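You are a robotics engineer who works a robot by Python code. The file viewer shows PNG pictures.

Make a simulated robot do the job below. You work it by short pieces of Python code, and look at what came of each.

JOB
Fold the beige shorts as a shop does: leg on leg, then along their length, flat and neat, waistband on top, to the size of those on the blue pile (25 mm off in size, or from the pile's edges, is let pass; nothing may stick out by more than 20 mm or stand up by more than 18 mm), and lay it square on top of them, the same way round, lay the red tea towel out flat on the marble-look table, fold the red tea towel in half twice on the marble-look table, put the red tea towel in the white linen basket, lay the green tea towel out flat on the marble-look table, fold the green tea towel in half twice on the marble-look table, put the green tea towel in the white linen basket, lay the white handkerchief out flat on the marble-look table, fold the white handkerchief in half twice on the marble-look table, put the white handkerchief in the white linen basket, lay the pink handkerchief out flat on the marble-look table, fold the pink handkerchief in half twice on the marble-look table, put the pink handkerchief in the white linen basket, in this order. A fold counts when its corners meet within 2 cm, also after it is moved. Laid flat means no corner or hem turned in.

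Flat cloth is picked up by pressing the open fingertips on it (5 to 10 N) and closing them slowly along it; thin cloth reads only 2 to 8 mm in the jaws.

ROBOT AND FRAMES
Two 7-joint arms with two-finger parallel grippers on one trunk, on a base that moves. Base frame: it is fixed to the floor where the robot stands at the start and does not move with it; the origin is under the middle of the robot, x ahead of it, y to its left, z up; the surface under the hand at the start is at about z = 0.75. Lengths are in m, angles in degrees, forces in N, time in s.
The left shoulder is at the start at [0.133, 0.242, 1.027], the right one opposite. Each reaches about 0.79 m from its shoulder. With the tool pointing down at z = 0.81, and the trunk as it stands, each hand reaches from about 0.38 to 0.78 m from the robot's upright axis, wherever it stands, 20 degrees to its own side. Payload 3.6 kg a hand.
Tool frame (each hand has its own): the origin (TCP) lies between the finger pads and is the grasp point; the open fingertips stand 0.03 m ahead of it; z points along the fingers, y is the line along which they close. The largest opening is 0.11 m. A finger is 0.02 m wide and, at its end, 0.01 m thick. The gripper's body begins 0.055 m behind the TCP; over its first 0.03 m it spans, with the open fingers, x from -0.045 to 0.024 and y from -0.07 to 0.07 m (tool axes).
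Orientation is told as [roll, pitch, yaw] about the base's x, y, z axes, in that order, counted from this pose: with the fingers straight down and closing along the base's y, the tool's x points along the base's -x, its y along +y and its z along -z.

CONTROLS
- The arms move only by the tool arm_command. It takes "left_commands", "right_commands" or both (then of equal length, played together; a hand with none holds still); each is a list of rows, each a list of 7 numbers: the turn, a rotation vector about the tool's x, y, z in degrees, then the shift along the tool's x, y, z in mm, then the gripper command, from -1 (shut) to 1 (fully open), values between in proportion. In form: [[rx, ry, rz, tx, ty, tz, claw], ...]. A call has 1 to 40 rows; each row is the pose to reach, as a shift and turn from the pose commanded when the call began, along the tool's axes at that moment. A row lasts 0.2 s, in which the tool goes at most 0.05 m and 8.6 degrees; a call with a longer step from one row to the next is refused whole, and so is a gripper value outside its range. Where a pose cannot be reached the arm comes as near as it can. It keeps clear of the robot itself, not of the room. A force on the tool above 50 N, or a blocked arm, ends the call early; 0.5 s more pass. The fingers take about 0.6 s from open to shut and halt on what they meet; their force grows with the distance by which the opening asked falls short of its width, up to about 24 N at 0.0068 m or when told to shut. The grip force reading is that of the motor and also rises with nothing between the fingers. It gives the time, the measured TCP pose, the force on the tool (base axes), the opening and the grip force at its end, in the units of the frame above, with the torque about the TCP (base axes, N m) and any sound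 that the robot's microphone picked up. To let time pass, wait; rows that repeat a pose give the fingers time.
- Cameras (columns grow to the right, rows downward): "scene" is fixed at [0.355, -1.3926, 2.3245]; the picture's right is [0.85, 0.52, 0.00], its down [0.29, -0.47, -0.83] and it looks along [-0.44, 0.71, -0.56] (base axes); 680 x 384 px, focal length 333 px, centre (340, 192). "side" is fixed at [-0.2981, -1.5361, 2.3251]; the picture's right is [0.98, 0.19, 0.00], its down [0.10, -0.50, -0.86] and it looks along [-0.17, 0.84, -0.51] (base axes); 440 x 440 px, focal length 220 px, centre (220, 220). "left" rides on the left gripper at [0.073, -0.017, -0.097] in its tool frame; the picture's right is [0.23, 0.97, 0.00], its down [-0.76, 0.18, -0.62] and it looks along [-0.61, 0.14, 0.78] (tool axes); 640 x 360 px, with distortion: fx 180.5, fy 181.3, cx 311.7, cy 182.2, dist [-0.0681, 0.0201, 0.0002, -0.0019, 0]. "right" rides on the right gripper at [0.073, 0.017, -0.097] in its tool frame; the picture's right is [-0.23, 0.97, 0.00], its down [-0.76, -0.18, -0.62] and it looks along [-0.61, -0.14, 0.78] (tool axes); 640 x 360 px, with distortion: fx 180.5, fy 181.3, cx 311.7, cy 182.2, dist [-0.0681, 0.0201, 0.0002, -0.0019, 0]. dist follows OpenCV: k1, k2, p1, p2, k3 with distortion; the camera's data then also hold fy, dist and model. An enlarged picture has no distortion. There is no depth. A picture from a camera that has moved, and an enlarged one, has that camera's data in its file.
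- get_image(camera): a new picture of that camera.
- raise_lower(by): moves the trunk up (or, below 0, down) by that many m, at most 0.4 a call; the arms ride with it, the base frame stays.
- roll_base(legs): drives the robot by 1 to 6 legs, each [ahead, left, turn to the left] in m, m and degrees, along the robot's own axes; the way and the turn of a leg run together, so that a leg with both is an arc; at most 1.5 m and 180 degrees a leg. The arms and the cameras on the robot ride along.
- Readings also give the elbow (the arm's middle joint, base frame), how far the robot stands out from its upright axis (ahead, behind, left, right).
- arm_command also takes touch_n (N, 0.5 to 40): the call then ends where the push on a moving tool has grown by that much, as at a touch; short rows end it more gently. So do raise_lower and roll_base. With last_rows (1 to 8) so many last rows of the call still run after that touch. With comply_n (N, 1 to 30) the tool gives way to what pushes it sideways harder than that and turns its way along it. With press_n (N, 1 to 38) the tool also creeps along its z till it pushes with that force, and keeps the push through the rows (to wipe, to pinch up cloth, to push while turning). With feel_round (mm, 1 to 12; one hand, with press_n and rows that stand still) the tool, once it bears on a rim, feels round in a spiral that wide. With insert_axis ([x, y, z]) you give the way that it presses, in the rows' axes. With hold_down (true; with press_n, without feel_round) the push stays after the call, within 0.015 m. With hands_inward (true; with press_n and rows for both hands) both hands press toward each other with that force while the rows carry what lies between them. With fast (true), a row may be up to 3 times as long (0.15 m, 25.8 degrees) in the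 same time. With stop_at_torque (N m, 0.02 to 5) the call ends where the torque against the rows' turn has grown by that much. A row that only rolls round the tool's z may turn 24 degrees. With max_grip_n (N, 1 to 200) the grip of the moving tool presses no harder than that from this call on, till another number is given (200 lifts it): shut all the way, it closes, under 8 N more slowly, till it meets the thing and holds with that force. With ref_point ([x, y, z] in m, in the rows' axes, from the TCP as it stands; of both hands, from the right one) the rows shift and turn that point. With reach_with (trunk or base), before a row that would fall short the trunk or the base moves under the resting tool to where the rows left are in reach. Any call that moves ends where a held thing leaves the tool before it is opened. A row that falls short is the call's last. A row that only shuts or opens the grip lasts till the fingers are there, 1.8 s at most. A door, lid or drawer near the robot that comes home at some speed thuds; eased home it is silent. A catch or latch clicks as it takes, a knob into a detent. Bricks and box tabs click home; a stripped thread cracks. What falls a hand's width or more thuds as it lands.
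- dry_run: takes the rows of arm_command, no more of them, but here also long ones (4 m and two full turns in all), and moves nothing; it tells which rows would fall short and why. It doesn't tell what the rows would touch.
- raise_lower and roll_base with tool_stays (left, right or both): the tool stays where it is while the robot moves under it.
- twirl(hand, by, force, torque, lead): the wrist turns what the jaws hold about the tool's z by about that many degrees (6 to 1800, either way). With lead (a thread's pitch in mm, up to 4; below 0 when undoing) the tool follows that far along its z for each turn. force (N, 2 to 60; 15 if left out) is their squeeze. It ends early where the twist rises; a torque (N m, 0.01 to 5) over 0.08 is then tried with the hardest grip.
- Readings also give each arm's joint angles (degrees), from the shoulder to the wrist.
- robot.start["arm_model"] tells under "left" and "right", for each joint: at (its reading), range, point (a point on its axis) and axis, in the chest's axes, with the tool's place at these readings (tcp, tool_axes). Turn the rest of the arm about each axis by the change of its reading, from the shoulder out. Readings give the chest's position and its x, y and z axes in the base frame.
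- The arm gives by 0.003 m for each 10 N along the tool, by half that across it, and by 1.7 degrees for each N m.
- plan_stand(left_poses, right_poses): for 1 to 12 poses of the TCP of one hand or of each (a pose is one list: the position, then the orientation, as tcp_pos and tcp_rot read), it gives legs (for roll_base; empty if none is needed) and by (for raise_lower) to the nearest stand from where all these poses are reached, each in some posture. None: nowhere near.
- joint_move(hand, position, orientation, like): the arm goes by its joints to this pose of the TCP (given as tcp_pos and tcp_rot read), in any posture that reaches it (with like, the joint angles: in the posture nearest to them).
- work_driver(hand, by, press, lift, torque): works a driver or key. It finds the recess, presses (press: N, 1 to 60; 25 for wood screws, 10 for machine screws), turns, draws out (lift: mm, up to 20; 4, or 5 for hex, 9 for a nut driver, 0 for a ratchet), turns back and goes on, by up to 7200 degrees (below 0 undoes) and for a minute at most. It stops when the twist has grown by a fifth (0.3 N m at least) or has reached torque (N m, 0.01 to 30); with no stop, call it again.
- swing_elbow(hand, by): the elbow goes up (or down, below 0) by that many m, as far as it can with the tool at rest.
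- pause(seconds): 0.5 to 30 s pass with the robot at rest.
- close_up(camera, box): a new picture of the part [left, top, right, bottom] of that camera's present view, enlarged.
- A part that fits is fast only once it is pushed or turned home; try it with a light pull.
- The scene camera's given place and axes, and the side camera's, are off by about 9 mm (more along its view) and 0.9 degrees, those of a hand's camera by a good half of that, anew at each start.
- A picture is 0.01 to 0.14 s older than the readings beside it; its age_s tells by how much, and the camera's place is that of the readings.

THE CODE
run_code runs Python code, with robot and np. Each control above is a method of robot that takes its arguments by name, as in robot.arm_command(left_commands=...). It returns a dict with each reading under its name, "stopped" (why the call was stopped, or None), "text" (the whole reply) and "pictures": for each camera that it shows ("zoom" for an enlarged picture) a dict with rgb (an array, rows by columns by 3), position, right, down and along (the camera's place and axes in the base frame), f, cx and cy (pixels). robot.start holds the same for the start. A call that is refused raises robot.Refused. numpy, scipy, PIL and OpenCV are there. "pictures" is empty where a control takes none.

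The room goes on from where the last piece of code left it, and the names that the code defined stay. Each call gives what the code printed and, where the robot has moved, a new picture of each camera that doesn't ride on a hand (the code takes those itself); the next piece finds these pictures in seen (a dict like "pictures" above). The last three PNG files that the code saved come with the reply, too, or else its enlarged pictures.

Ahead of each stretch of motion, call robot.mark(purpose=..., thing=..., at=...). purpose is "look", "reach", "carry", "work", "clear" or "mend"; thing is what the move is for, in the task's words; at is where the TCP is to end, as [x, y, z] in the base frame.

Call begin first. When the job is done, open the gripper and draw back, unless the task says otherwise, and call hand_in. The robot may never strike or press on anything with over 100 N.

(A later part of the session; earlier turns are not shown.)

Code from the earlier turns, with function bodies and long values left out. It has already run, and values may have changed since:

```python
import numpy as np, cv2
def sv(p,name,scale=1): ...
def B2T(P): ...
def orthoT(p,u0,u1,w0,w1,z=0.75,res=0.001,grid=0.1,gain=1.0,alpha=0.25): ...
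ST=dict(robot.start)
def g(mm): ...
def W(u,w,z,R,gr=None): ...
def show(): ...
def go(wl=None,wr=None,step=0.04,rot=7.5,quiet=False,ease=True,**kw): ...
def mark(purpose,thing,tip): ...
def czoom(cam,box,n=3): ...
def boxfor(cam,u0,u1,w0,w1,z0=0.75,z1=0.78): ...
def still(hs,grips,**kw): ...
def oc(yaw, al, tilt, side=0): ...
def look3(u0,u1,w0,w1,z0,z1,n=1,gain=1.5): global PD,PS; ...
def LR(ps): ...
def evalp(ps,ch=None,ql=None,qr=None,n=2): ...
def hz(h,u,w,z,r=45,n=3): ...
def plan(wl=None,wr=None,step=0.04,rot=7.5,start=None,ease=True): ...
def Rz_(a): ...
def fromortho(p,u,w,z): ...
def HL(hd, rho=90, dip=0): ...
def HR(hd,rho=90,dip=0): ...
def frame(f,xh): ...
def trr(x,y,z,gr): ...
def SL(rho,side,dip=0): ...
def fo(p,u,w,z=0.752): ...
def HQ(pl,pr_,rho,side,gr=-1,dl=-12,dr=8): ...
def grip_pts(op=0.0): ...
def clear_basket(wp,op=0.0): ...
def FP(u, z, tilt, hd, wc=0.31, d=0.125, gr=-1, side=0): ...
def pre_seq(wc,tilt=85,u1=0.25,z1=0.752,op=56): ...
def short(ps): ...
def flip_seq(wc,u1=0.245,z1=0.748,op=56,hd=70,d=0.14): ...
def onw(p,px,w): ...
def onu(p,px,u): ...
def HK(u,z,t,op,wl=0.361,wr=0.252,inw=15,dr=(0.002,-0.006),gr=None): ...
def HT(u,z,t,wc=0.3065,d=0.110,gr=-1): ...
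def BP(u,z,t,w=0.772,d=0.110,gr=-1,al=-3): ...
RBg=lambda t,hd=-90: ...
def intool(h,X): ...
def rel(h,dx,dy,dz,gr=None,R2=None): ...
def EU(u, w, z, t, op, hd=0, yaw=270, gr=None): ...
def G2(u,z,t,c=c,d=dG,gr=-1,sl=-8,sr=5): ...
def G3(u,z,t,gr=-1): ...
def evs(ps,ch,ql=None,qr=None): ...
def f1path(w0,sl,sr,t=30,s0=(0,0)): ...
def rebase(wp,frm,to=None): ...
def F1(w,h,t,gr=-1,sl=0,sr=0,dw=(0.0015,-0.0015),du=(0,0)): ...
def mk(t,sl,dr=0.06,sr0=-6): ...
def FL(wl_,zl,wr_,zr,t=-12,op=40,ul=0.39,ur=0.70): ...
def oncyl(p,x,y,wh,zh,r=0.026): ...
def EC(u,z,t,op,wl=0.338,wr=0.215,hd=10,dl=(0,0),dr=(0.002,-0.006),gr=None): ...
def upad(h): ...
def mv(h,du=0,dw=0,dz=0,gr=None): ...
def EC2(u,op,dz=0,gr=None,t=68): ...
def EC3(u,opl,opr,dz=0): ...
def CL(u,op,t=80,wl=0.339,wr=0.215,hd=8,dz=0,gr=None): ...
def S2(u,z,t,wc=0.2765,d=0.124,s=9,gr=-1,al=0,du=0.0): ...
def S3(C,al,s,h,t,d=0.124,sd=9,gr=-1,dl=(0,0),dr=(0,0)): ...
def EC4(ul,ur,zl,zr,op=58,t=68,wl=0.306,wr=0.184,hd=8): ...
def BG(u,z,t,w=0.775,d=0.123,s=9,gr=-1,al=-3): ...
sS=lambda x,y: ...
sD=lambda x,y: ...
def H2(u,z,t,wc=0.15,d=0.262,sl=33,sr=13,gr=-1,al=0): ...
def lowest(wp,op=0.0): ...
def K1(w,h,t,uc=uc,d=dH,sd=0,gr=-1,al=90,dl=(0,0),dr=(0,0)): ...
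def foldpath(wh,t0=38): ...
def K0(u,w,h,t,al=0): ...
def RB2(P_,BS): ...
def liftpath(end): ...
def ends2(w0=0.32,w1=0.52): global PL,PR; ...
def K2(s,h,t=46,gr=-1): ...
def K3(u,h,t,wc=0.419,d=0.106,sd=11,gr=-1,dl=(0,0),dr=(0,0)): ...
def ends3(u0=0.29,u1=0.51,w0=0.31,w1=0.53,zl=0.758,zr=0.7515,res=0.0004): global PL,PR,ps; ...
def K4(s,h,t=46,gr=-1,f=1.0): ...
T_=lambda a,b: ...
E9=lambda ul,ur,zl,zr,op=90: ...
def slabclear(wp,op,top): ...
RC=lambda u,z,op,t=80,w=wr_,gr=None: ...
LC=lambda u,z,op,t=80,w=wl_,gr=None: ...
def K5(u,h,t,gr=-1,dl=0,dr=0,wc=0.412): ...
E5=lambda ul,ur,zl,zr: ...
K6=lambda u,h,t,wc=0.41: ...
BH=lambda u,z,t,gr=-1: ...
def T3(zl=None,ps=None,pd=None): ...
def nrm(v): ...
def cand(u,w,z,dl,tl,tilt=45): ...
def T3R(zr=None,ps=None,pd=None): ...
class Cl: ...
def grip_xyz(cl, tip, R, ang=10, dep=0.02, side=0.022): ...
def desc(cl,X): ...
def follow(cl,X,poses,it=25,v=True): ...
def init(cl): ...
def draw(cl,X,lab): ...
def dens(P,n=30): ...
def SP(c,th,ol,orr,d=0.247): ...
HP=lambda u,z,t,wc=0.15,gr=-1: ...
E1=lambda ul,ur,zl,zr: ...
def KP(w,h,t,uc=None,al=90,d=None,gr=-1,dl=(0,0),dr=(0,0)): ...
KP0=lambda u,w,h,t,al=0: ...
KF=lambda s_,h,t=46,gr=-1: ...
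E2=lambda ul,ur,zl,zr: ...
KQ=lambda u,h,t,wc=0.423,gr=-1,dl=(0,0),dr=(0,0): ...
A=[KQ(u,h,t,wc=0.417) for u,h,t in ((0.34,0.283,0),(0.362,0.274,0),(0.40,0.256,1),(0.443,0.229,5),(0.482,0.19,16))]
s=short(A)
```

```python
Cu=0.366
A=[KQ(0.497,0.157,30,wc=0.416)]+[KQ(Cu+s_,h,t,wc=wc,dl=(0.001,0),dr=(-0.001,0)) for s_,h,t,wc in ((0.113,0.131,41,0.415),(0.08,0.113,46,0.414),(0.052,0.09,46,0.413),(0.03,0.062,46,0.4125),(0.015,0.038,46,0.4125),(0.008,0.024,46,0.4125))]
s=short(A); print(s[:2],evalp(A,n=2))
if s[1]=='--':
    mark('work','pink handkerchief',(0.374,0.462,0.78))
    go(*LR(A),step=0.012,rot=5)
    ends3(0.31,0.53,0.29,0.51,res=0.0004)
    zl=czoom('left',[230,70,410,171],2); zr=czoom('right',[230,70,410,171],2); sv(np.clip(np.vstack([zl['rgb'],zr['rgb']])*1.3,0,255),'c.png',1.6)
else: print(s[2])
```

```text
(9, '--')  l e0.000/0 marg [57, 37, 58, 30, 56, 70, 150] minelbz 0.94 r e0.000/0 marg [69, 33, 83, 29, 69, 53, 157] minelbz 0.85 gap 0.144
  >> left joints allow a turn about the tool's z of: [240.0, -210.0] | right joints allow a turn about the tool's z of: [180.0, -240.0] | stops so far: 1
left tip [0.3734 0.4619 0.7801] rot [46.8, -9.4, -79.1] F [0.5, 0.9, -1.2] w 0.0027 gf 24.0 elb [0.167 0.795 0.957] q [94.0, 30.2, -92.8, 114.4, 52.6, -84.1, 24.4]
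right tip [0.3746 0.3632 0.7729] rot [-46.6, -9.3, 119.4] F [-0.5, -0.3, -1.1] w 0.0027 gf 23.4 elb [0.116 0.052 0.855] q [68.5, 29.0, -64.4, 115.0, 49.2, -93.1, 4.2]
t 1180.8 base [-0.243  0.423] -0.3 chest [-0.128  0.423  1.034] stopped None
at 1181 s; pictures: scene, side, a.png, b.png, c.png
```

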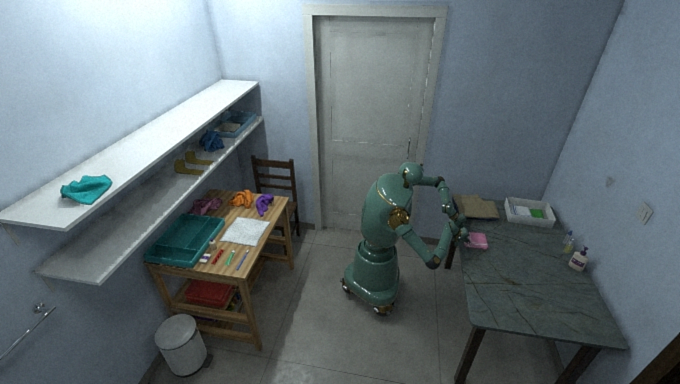

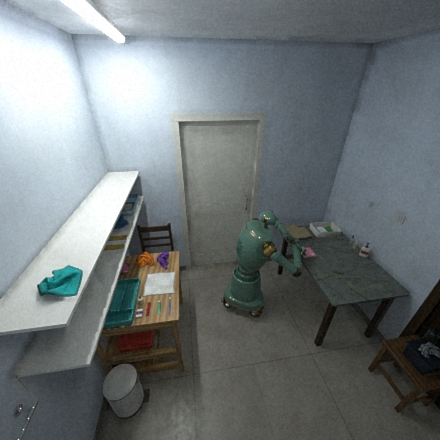

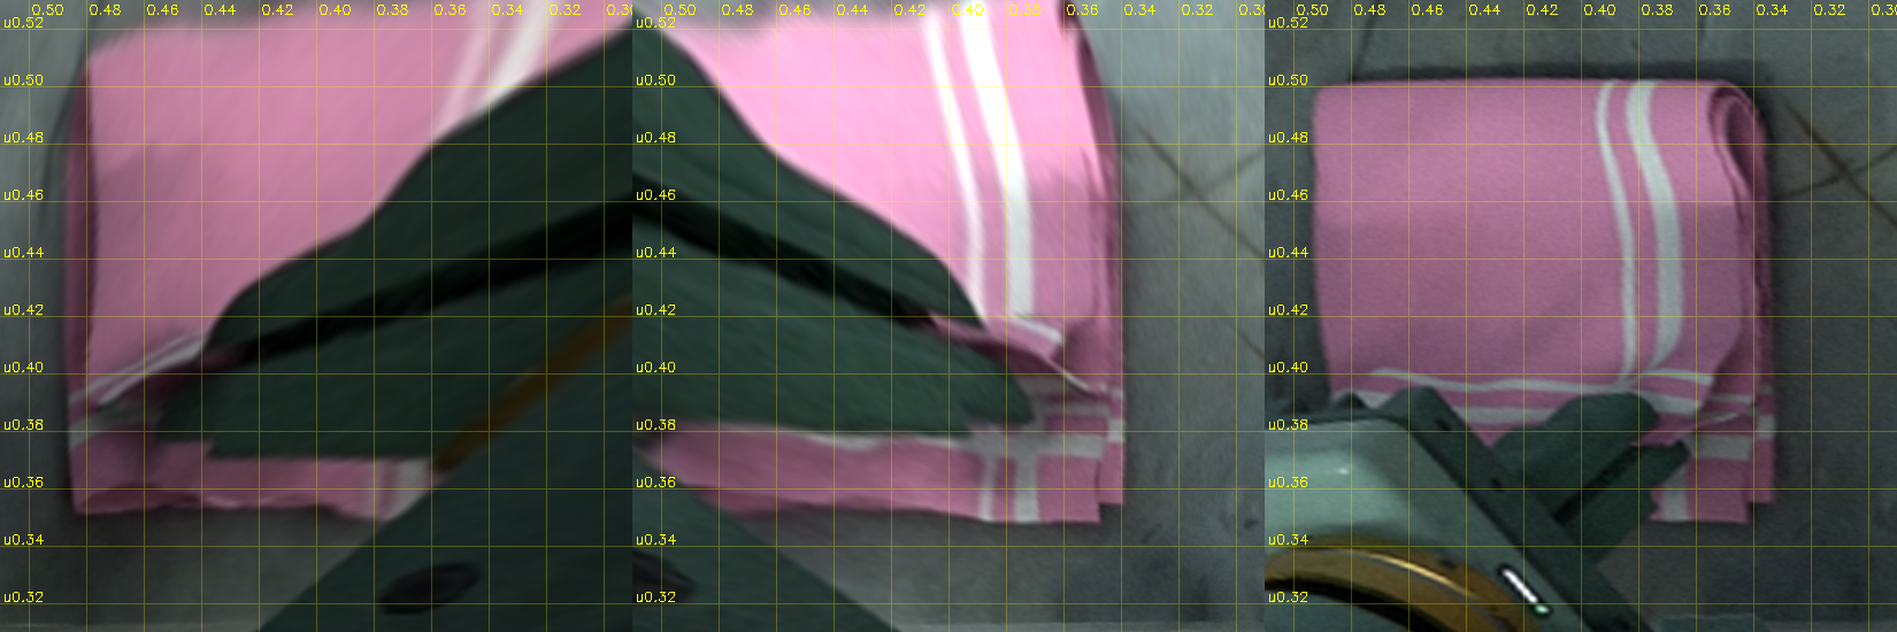

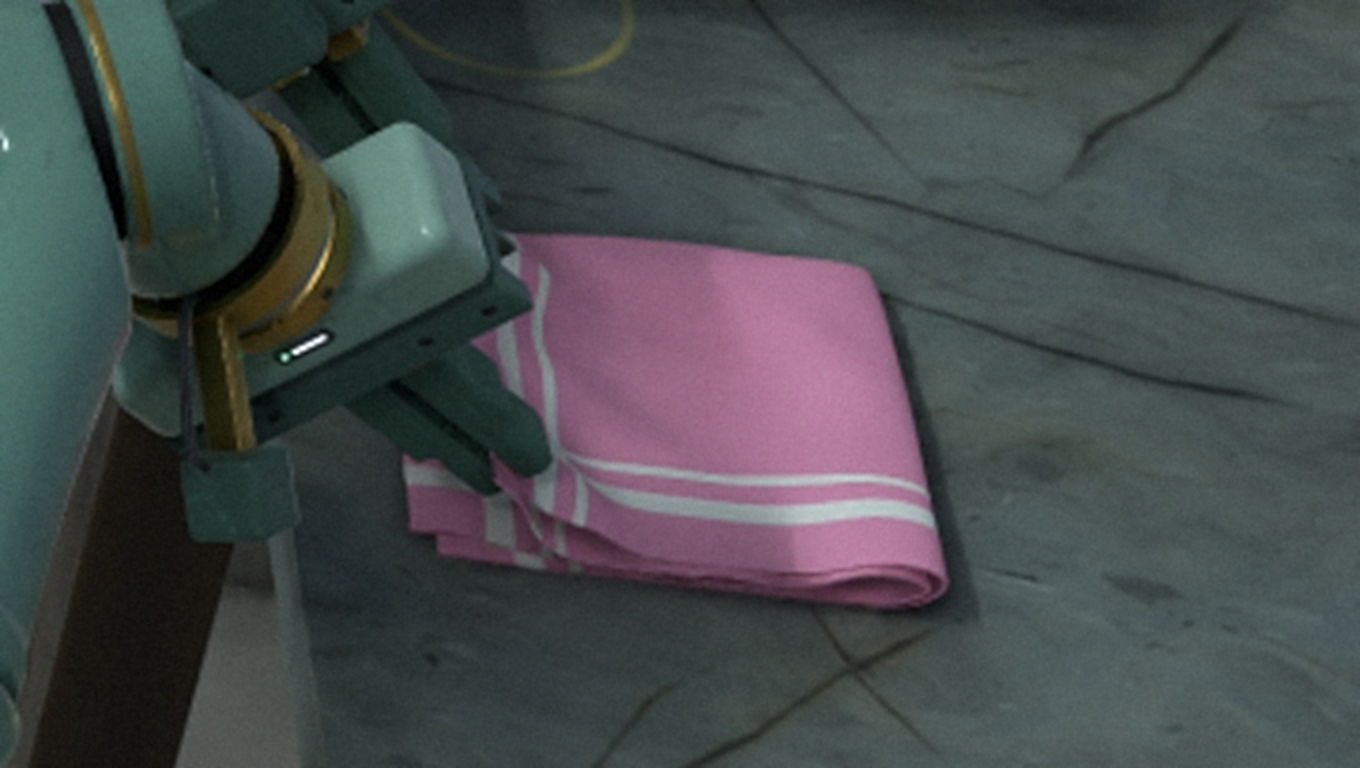

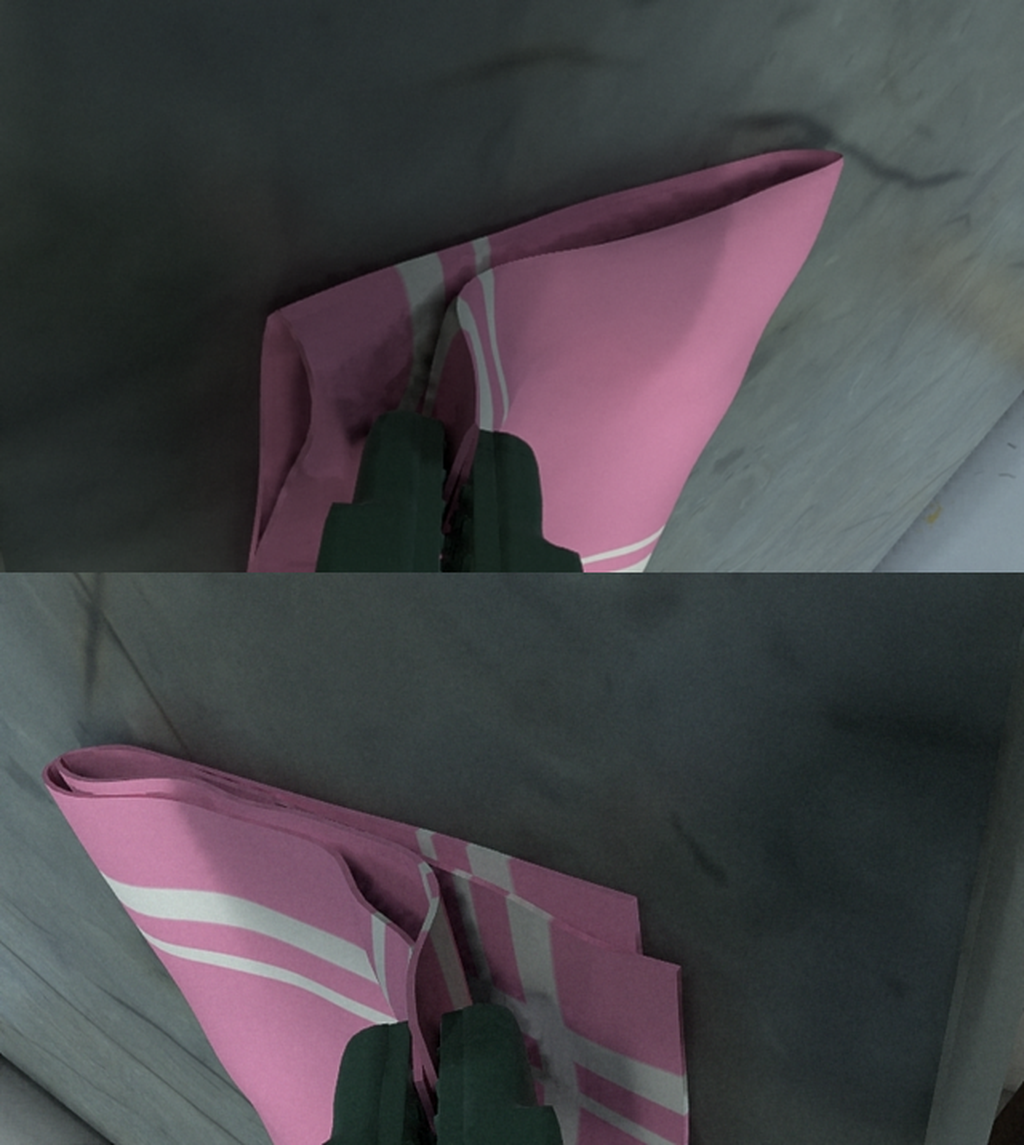

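```python
A=[KQ(Cu+0.0075,0.0225,46,wc=0.4095,dl=(0.001,0),dr=(-0.001,0))]
go(*LR(A),step=0.006,rot=5,quiet=True)
mark('clear','pink handkerchief',(0.33,0.46,0.815))
still(['left','right'],[g(14),g(14)])
A=[(mv('left',du,0,dz),mv('right',du,0,dz)) for du,dz in((-16,8),(-34,22),(-52,34))]
s=short(A); print(s[:2])
go(*LR(A),step=0.013,rot=5)
ends3(0.31,0.53,0.29,0.51,res=0.0004)
zl=czoom('left',[230,70,410,171],2); zr=czoom('right',[230,70,410,171],2); sv(np.clip(np.vstack([zl['rgb'],zr['rgb']])*1.3,0,255),'c.png',1.6)
```

```text
>> left joints allow a turn about the tool's z of: [240.0, -210.0] | right joints allow a turn about the tool's z of: [180.0, -240.0] | stops so far: 1
  >> left_mean force: [0.37, 0.88, -1.17] | right_mean force: [-0.31, -0.28, -1.08] | left joints allow a turn about the tool's z of: [240.0, -210.0] | right joints allow a turn about the tool's z of: [180.0, -240.0] | stops so far: 1
(3, '--')
  >> left joints allow a turn about the tool's z of: [250.0, -200.0] | right joints allow a turn about the tool's z of: [170.0, -240.0] | stops so far: 1
left tip [0.3214 0.4593 0.8121] rot [46.6, -8.9, -79.6] F [0.2, 0.8, -1.3] w 0.0137 gf 0.1 elb [0.168 0.799 0.968] q [96.3, 30.9, -91.3, 126.3, 60.2, -97.5, 33.5]
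right tip [0.3213 0.3597 0.8062] rot [-47.1, -8.9, 119.4] F [-0.1, -0.3, -1.0] w 0.0137 gf 0.0 elb [0.111 0.045 0.855] q [67.7, 30.4, -63.0, 128.5, 55.8, -108.5, 14.4]
t 1184.0 base [-0.243  0.423] -0.3 chest [-0.128  0.423  1.034] stopped None
at 1184 s; pictures: scene, side, a.png, b.png, c.png
```

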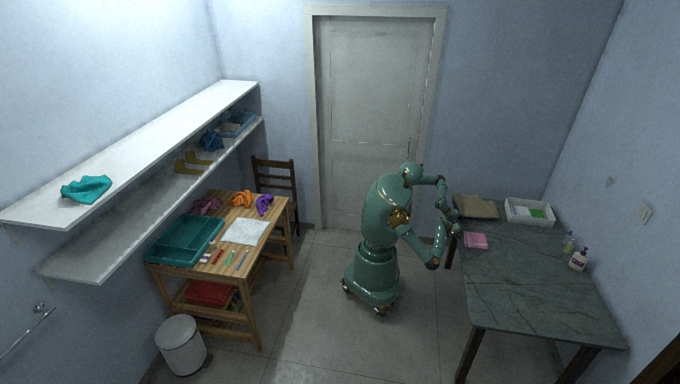

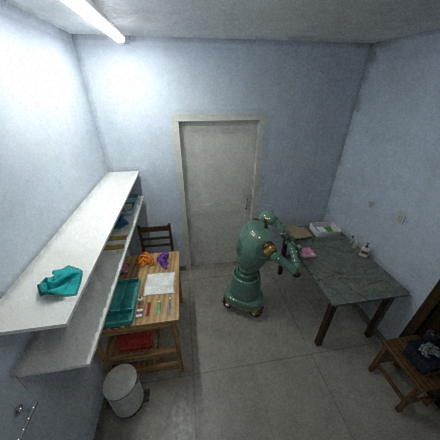

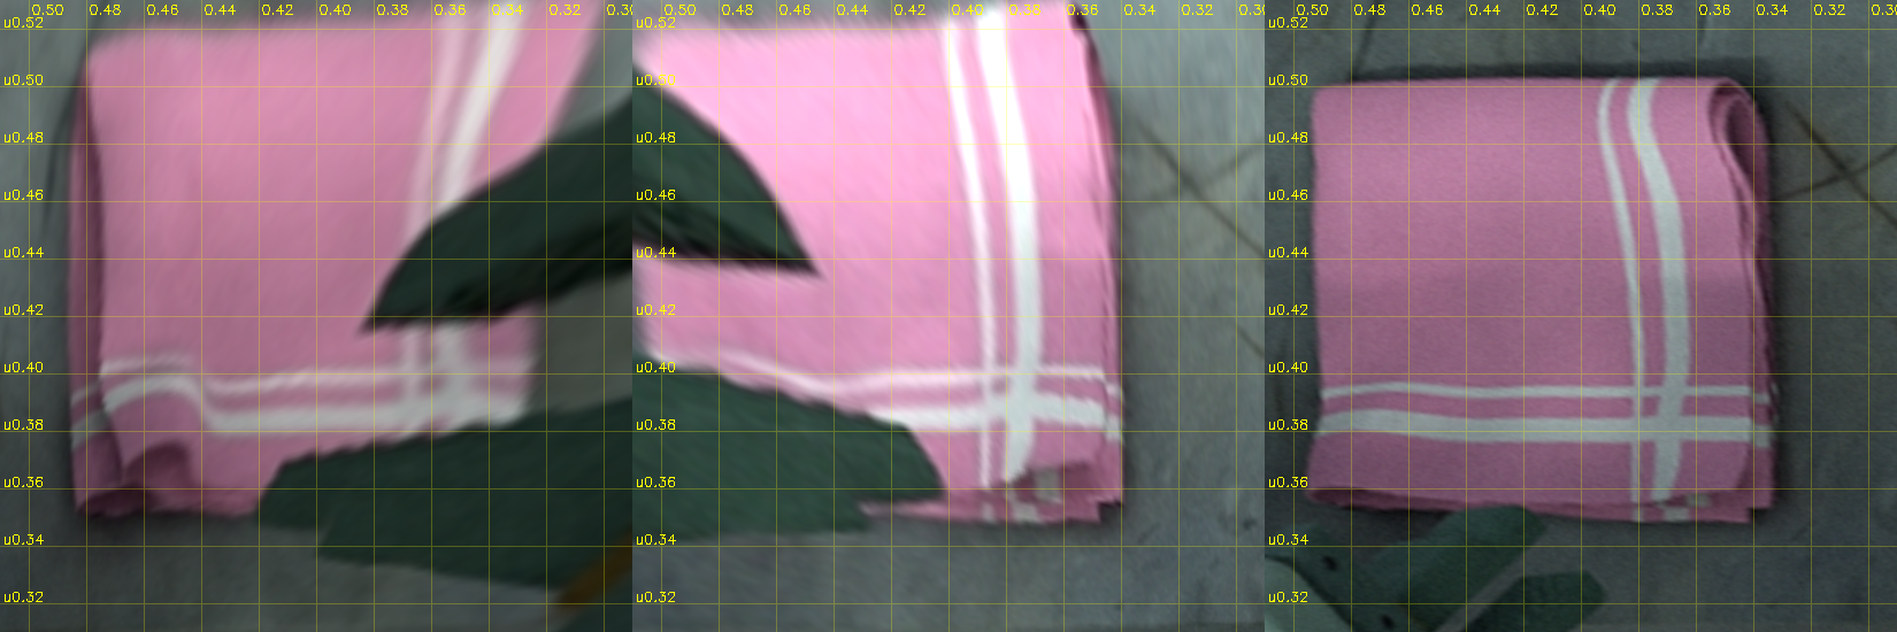

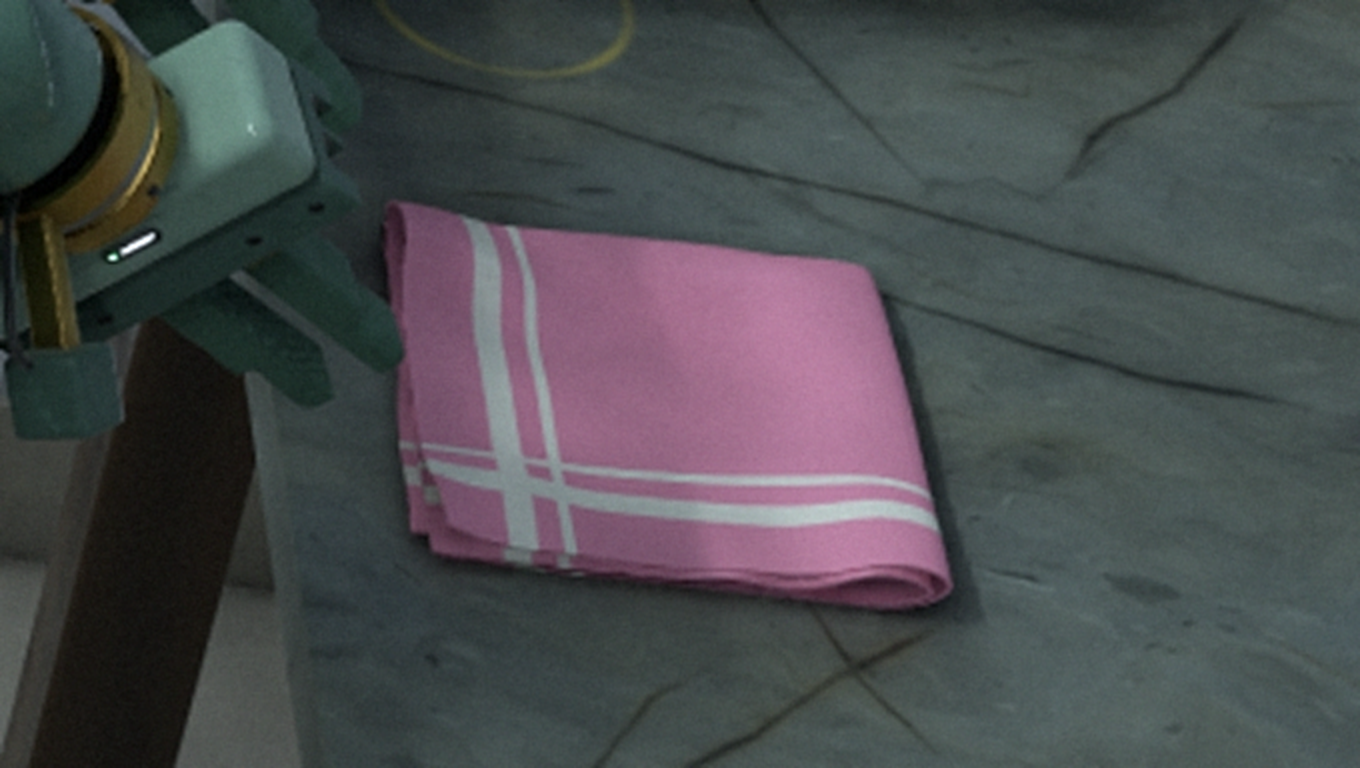

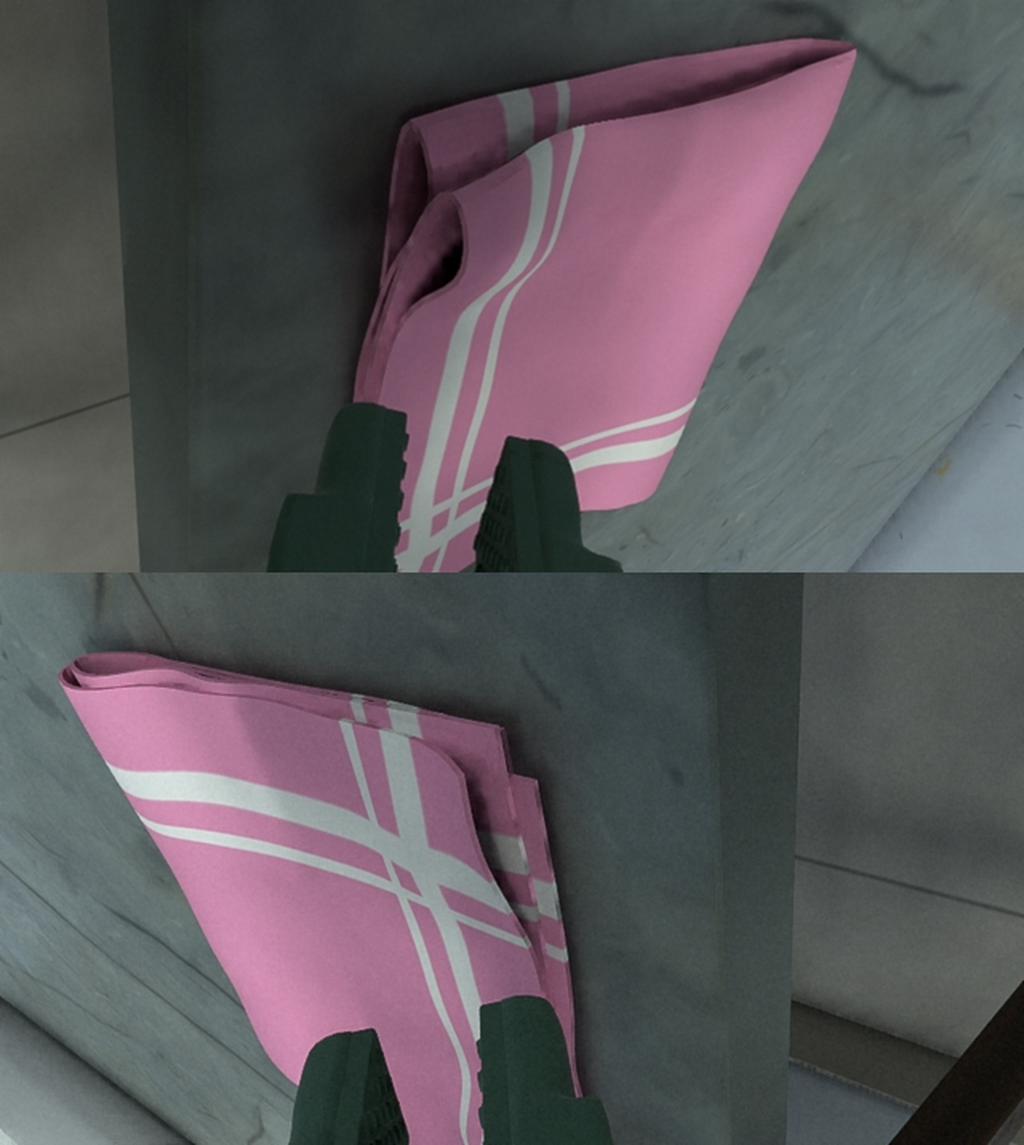

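```python
robot.pause(seconds=1.0)
wl_,wr_,HD=0.4635,0.364,13
A=[(W(0.293,0.464,0.795,oc(270,-7,57,-6),g(50)),W(0.294,0.361,0.788,oc(-270,7,57,6),g(50))),E9(0.312,0.313,0.797,0.787),E9(0.35,0.35,0.793,0.780),E9(0.3735,0.373,0.785,0.772),E9(0.3745,0.374,0.760,0.7522)]
print([(slabclear(a[0],(a[0][2]+1)*0.055,0.7555),slabclear(a[1],(a[1][2]+1)*0.055,0.749)) for a in A])
res=plan(*LR(A),step=0.016,rot=5)
for h,top_ in(('left',0.7555),('right',0.749)):
    print(h,[slabclear((p+0.03*R[:,2],R),(gr+1)*0.055,top_)[0] for p,R,gr in res[h]])
s=short(A); print(s[:2],evalp(A))
```

```text
[((99, 0), (99, 0)), ((36.8, 0.282), (37.7, 0.283)), ((17.7, 0.32), (23.7, 0.32)), ((16.1, 0.343), (22.4, 0.343)), ((31.0, 0.344), (31.5, 0.344))]
left [99, 99, 99, 8.1, 19.4, 28.7, 24.6, 18.6, 15.3, 12.0, 3.9, 0.2]
right [99, 99, 99, 7.2, 21.3, 32.1, 29.2, 24.5, 21.4, 8.8, 4.4, 0.7]
(7, '--')  l e0.000/0 marg [77, 49, 34, 11, 112, 55, 127] minelbz 0.90 r e0.000/0 marg [105, 54, 61, 10, 119, 56, 154] minelbz 0.82 gap 0.144
at 1185 s; pictures: scene, side
```

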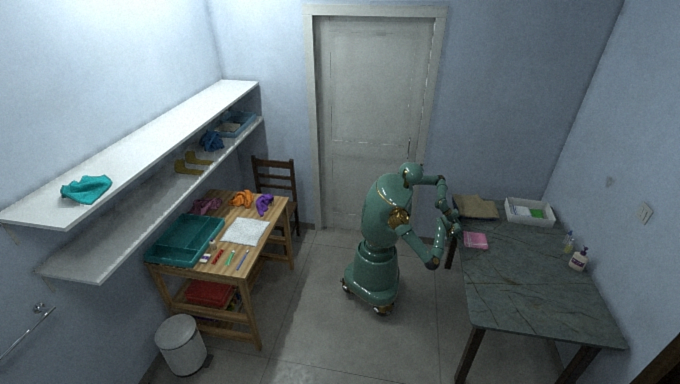

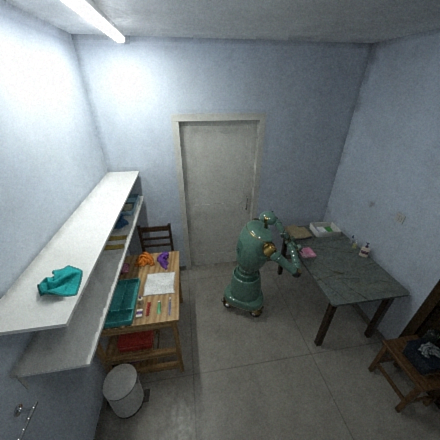

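```python
cl_={h:[slabclear((p,R),(gr+1)*0.055,top_)[0] for p,R,gr in res[h]] for h,top_ in(('left',0.7555),('right',0.749))}; print(cl_,np.round(B2T(res['left'][-1][0]),4),np.round(B2T(A[-1][0][0]),4))
if min(cl_['left']+cl_['right'])>8:
    mark('reach','pink handkerchief',B2T(A[-1][0][0]))
    go(*LR(A[:4]),step=0.016,rot=5,quiet=True)
    F0={h:np.array(ST[h+'_force']) for h in('left','right')}
    go(*LR(A[4:]),step=0.009,rot=5)
    print({h:np.round(np.array(ST[h+'_force'])-F0[h],1) for h in F0},upad('left'),upad('right'))
    ps_=czoom('scene',boxfor('scene',0.30,0.50,0.32,0.52,0.75,0.80),2); sv(np.clip(ps_['rgb']*1.3,0,255),'b.png',2)
    zl=czoom('left',[230,70,450,194],2); zr=czoom('right',[180,70,400,194],2); sv(np.clip(np.vstack([zl['rgb'],zr['rgb']])*1.3,0,255),'c.png',1.6)
```

```text
{'left': [99, 99, 99, 38.5, 33.9, 36.0, 25.8, 18.7, 15.1, 17.4, 30.6, 31.0], 'right': [99, 99, 99, 37.5, 33.5, 37.4, 29.7, 24.4, 21.3, 23.6, 33.9, 31.5]} [0.3581 0.4673 0.7183] [0.3581 0.4673 0.7183]
  >> left joints allow a turn about the tool's z of: [250.0, -230.0] | right joints allow a turn about the tool's z of: [200.0, -250.0] | stops so far: 1
  >> left joints allow a turn about the tool's z of: [250.0, -230.0] | right joints allow a turn about the tool's z of: [200.0, -250.0] | stops so far: 1
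left tip [0.358  0.4678 0.7191] rot [68.2, 0.0, -82.6] F [0.8, 1.3, -0.1] w 0.089 gf 1.0 elb [0.161 0.778 0.916] q [87.9, 26.3, -113.0, 112.3, 14.6, -91.4, 44.2]
right tip [0.3573 0.3603 0.7111] rot [-68.1, 0.2, 123.1] F [-0.6, -0.7, 1.1] w 0.089 gf 1.1 elb [0.084 0.037 0.83 ] q [62.3, 32.6, -84.3, 112.7, 1.7, -78.6, 16.0]
t 1188.6 base [-0.243  0.423] -0.3 chest [-0.129  0.423  1.035] stopped None
{'left': array([0. , 0.6, 1.8]), 'right': array([-0.4, -0.4,  2.3])} [0.3741 0.4642 0.7604] [0.3734 0.3642 0.7524]
at 1189 s; pictures: scene, side, b.png, c.png
```

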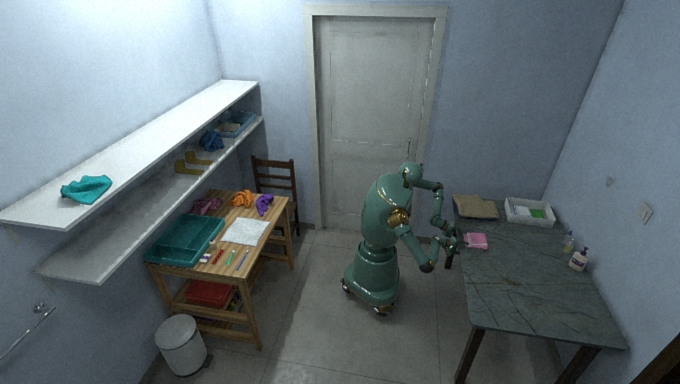

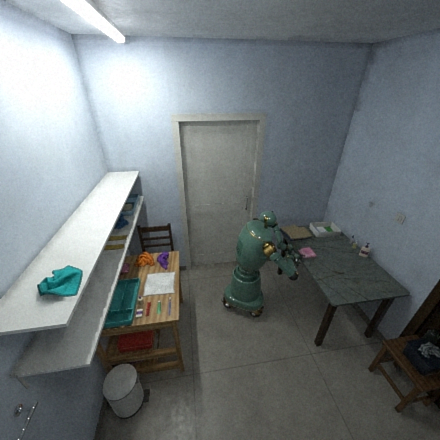

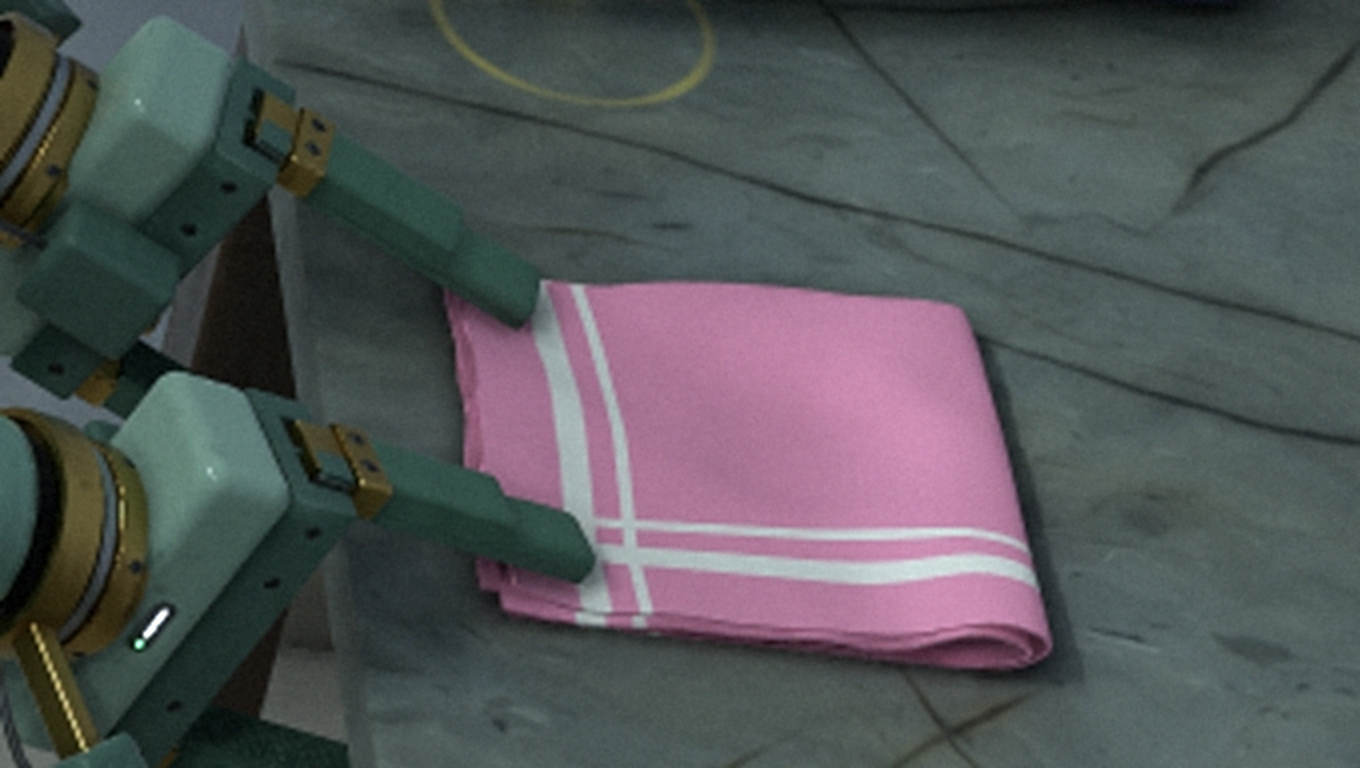

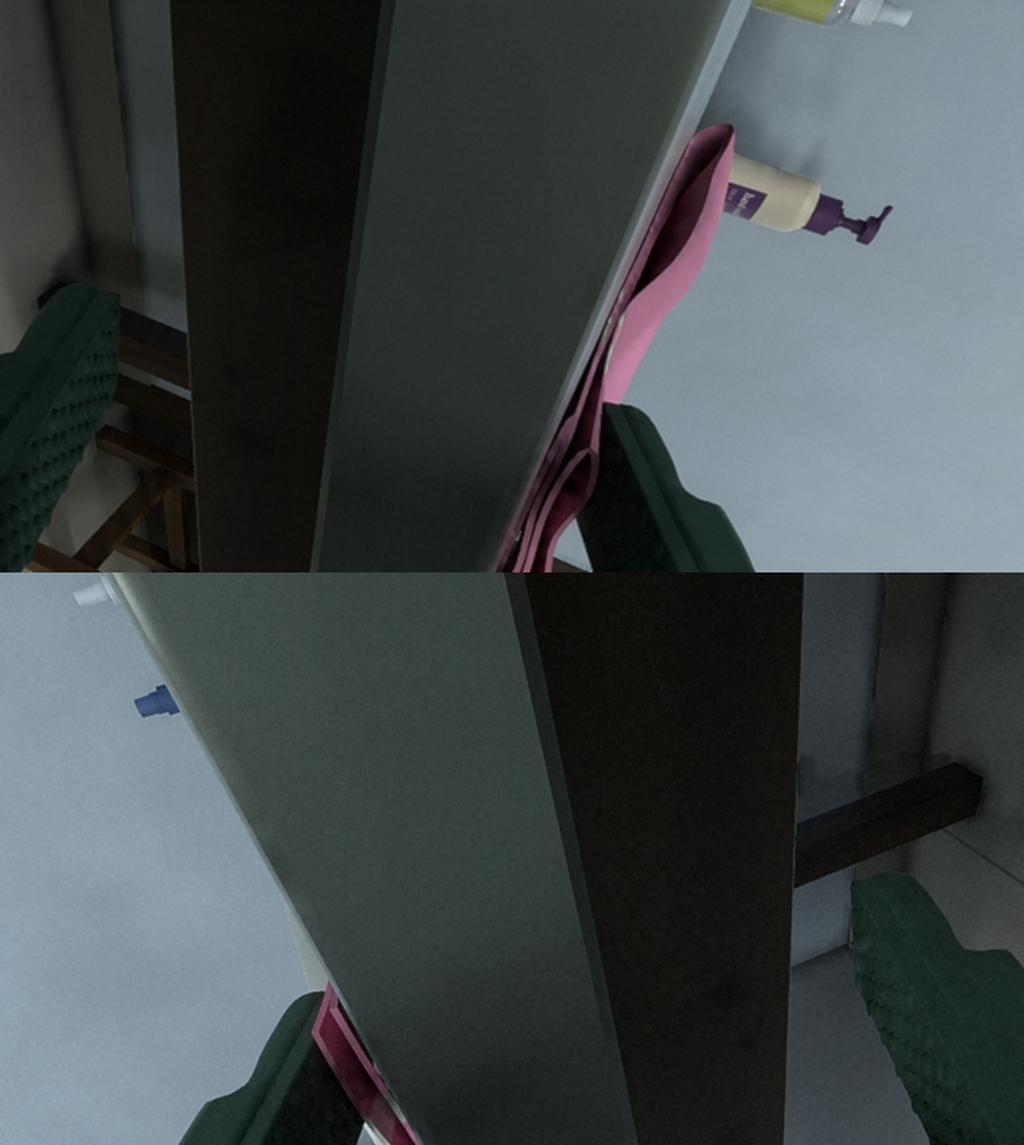

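```python
A=[E9(0.372,0.3715,0.7596,0.7519),E9(0.3185,0.319,0.7596,0.7519)]
mark('work','pink handkerchief',B2T(A[-1][0][0]))
go(*LR(A),step=0.007,rot=5)
print({h:np.round(np.array(ST[h+'_force'])-F0[h],1) for h in F0},upad('left'),upad('right'))
ps_=czoom('scene',boxfor('scene',0.28,0.46,0.32,0.52,0.75,0.80),2); sv(np.clip(ps_['rgb']*1.3,0,255),'b.png',2)
sv(orthoT(ps_,0.27,0.47,0.30,0.52,z=0.754,res=0.00025,grid=0.02,gain=1.3),'a.png')
```

```text
>> left joints allow a turn about the tool's z of: [260.0, -230.0] | right joints allow a turn about the tool's z of: [210.0, -260.0] | stops so far: 1
left tip [0.3018 0.4671 0.7181] rot [68.3, 0.2, -83.1] F [1.6, 0.6, 1.4] w 0.0895 gf 2.2 elb [0.146 0.784 0.893] q [82.4, 27.6, -112.9, 120.9, 14.3, -102.9, 46.3]
right tip [0.3033 0.36   0.711 ] rot [-68.0, -0.4, 123.0] F [0.5, -0.4, 2.4] w 0.0895 gf 1.8 elb [0.059 0.028 0.816] q [56.6, 34.3, -85.5, 121.2, -0.9, -86.8, 18.7]
t 1191.0 base [-0.243  0.423] -0.3 chest [-0.129  0.423  1.036] stopped None
{'left': array([ 0.8, -0.1,  3.3]), 'right': array([ 0.7, -0.1,  3.6])} [0.3179 0.4632 0.7597] [0.3197 0.3635 0.7525]
at 1191 s; pictures: scene, side, b.png, a.png
```

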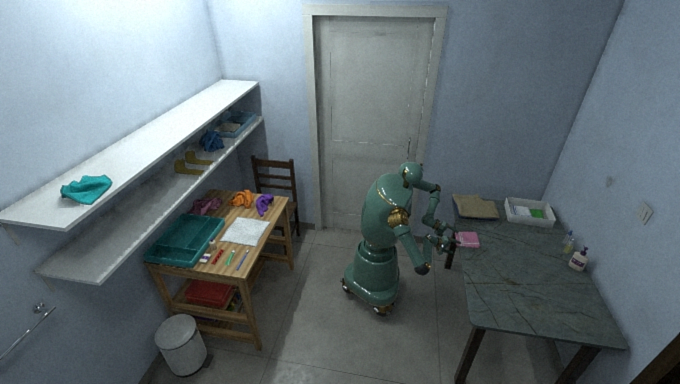

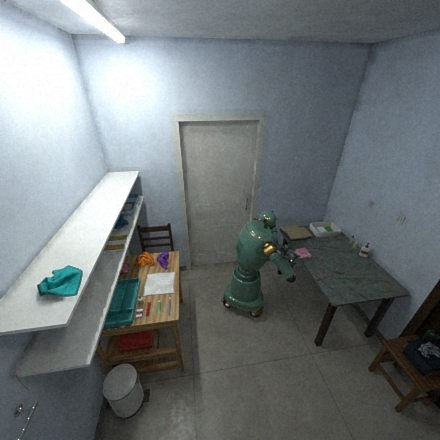

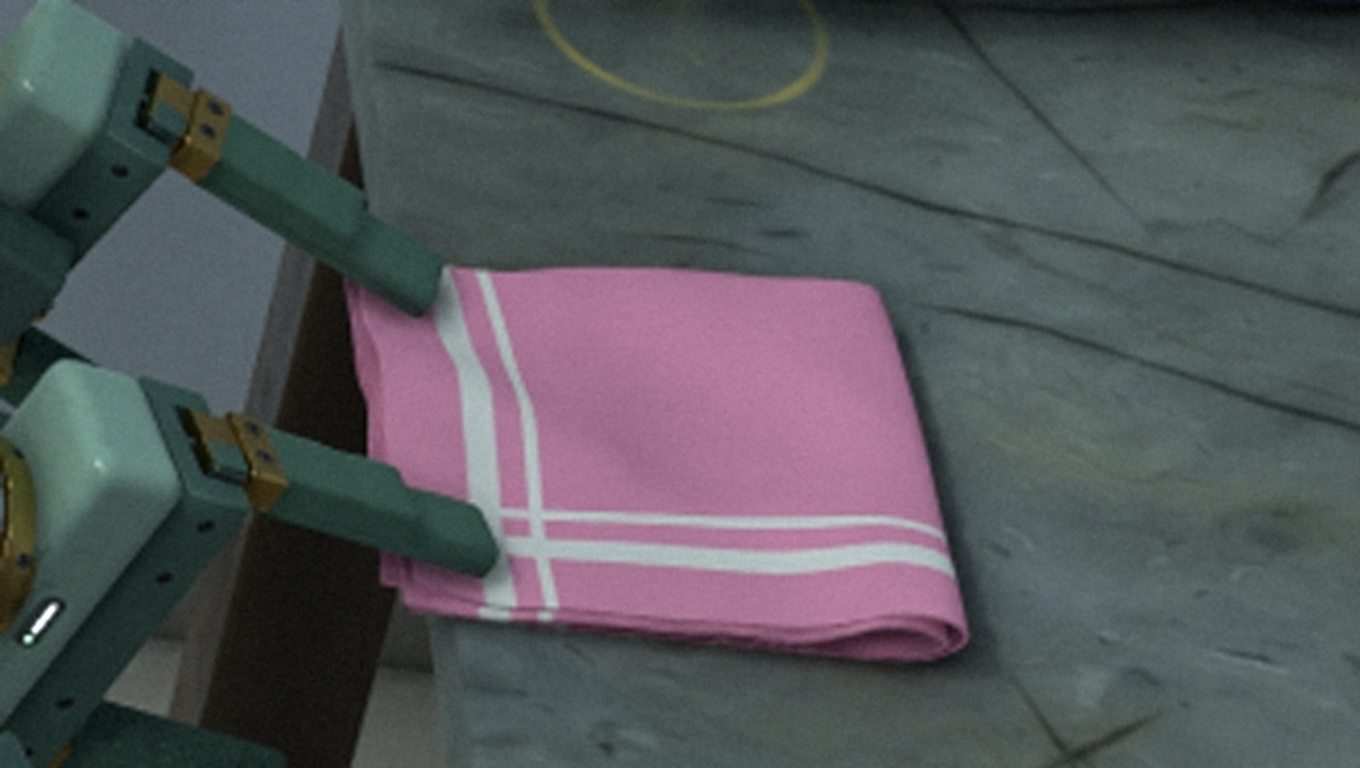

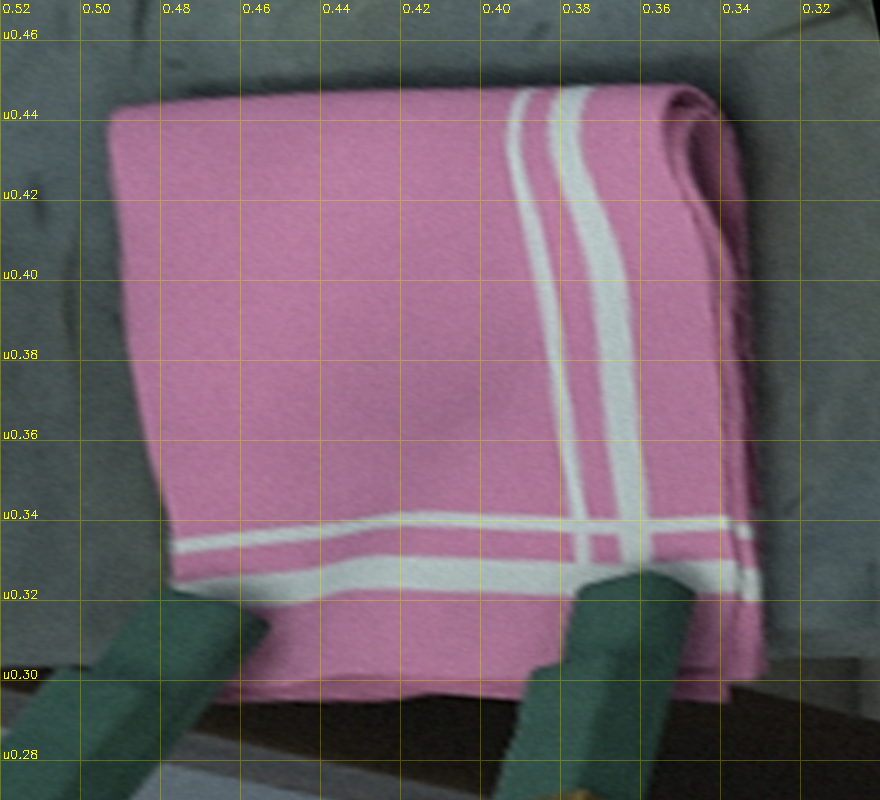

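```python
A=[E9(0.318,0.3185,0.774,0.765,op=80),CL(0.3103,58,80,0.4625,0.363,13,dz=0.0018)]
res=plan(*LR(A),step=0.012,rot=5)
cl_={h:[slabclear((p,R),(gr+1)*0.055,top_)[0] for p,R,gr in res[h]] for h,top_ in(('left',0.7555),('right',0.749))}; print(cl_)
s=short(A); print(s[:2])
if s[1]=='--' and min(cl_['left']+cl_['right'])>3.5:
    mark('reach','pink handkerchief',(0.3105,0.4625,0.729))
    go(*LR(A),step=0.012,rot=5)
    zl=czoom('left',[250,105,370,172],1); zr=czoom('right',[250,105,370,172],1); sv(np.clip(np.vstack([zl['rgb'],zr['rgb']])*1.5,0,255),'a.png',1.4)
    still(['left','right'],[g(42),g(30),g(21),g(14),-1]); show()
    ps_=czoom('scene',boxfor('scene',0.28,0.46,0.32,0.52,0.75,0.80),2); sv(np.clip(ps_['rgb']*1.3,0,255),'b.png',2)
    zl=czoom('left',[250,105,370,172],2); zr=czoom('right',[250,105,370,172],2); sv(np.clip(np.vstack([zl['rgb'],zr['rgb']])*1.5,0,255),'c.png',1.4)
else: print(s[2])
```

```text
{'left': [52.4, 39.0, 24.7, 11.1, 6.2], 'right': [53.4, 40.8, 26.1, 10.7, 4.7]}
(4, '--')
  >> left joints allow a turn about the tool's z of: [270.0, -230.0] | right joints allow a turn about the tool's z of: [240.0, -260.0] | stops so far: 1
left tip [0.3112 0.4621 0.7581] rot [79.4, -0.3, -83.1] F [1.1, 0.8, -2.8] w 0.0577 gf 0.0 elb [0.147 0.782 0.892] q [82.5, 27.0, -113.3, 121.1, 5.7, -107.7, 49.8]
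right tip [0.3109 0.3633 0.7514] rot [-80.0, 0.4, 122.9] F [-0.6, -0.8, -1.6] w 0.058 gf 0.1 elb [0.062 0.03  0.816] q [57.3, 34.1, -87.4, 121.4, -13.8, -87.4, 23.0]
t 1192.6 base [-0.243  0.423] -0.3 chest [-0.129  0.423  1.035] stopped None
  >> left_mean force: [1.31, 0.72, -2.02] | right_mean force: [-0.51, -0.31, -0.88] | left joints allow a turn about the tool's z of: [270.0, -230.0] | right joints allow a turn about the tool's z of: [240.0, -260.0] | stops so far: 1
left tip [0.3108 0.4621 0.7582] rot [79.5, -0.2, -83.1] F [1.5, 0.7, -1.6] w 0.0052 gf 4.8 elb [0.147 0.782 0.891] q [82.3, 27.1, -113.2, 121.1, 5.5, -107.7, 49.6]
right tip [0.3115 0.3632 0.7512] rot [-79.9, 0.3, 122.9] F [-0.6, -0.4, -0.5] w 0.0055 gf 3.8 elb [0.062 0.03  0.816] q [57.3, 34.1, -87.2, 121.3, -13.7, -87.3, 22.9]
t 1200.1 base [-0.243  0.423] -0.3 chest [-0.129  0.423  1.035] stopped None
at 1200 s; pictures: scene, side, a.png, b.png, c.png
```

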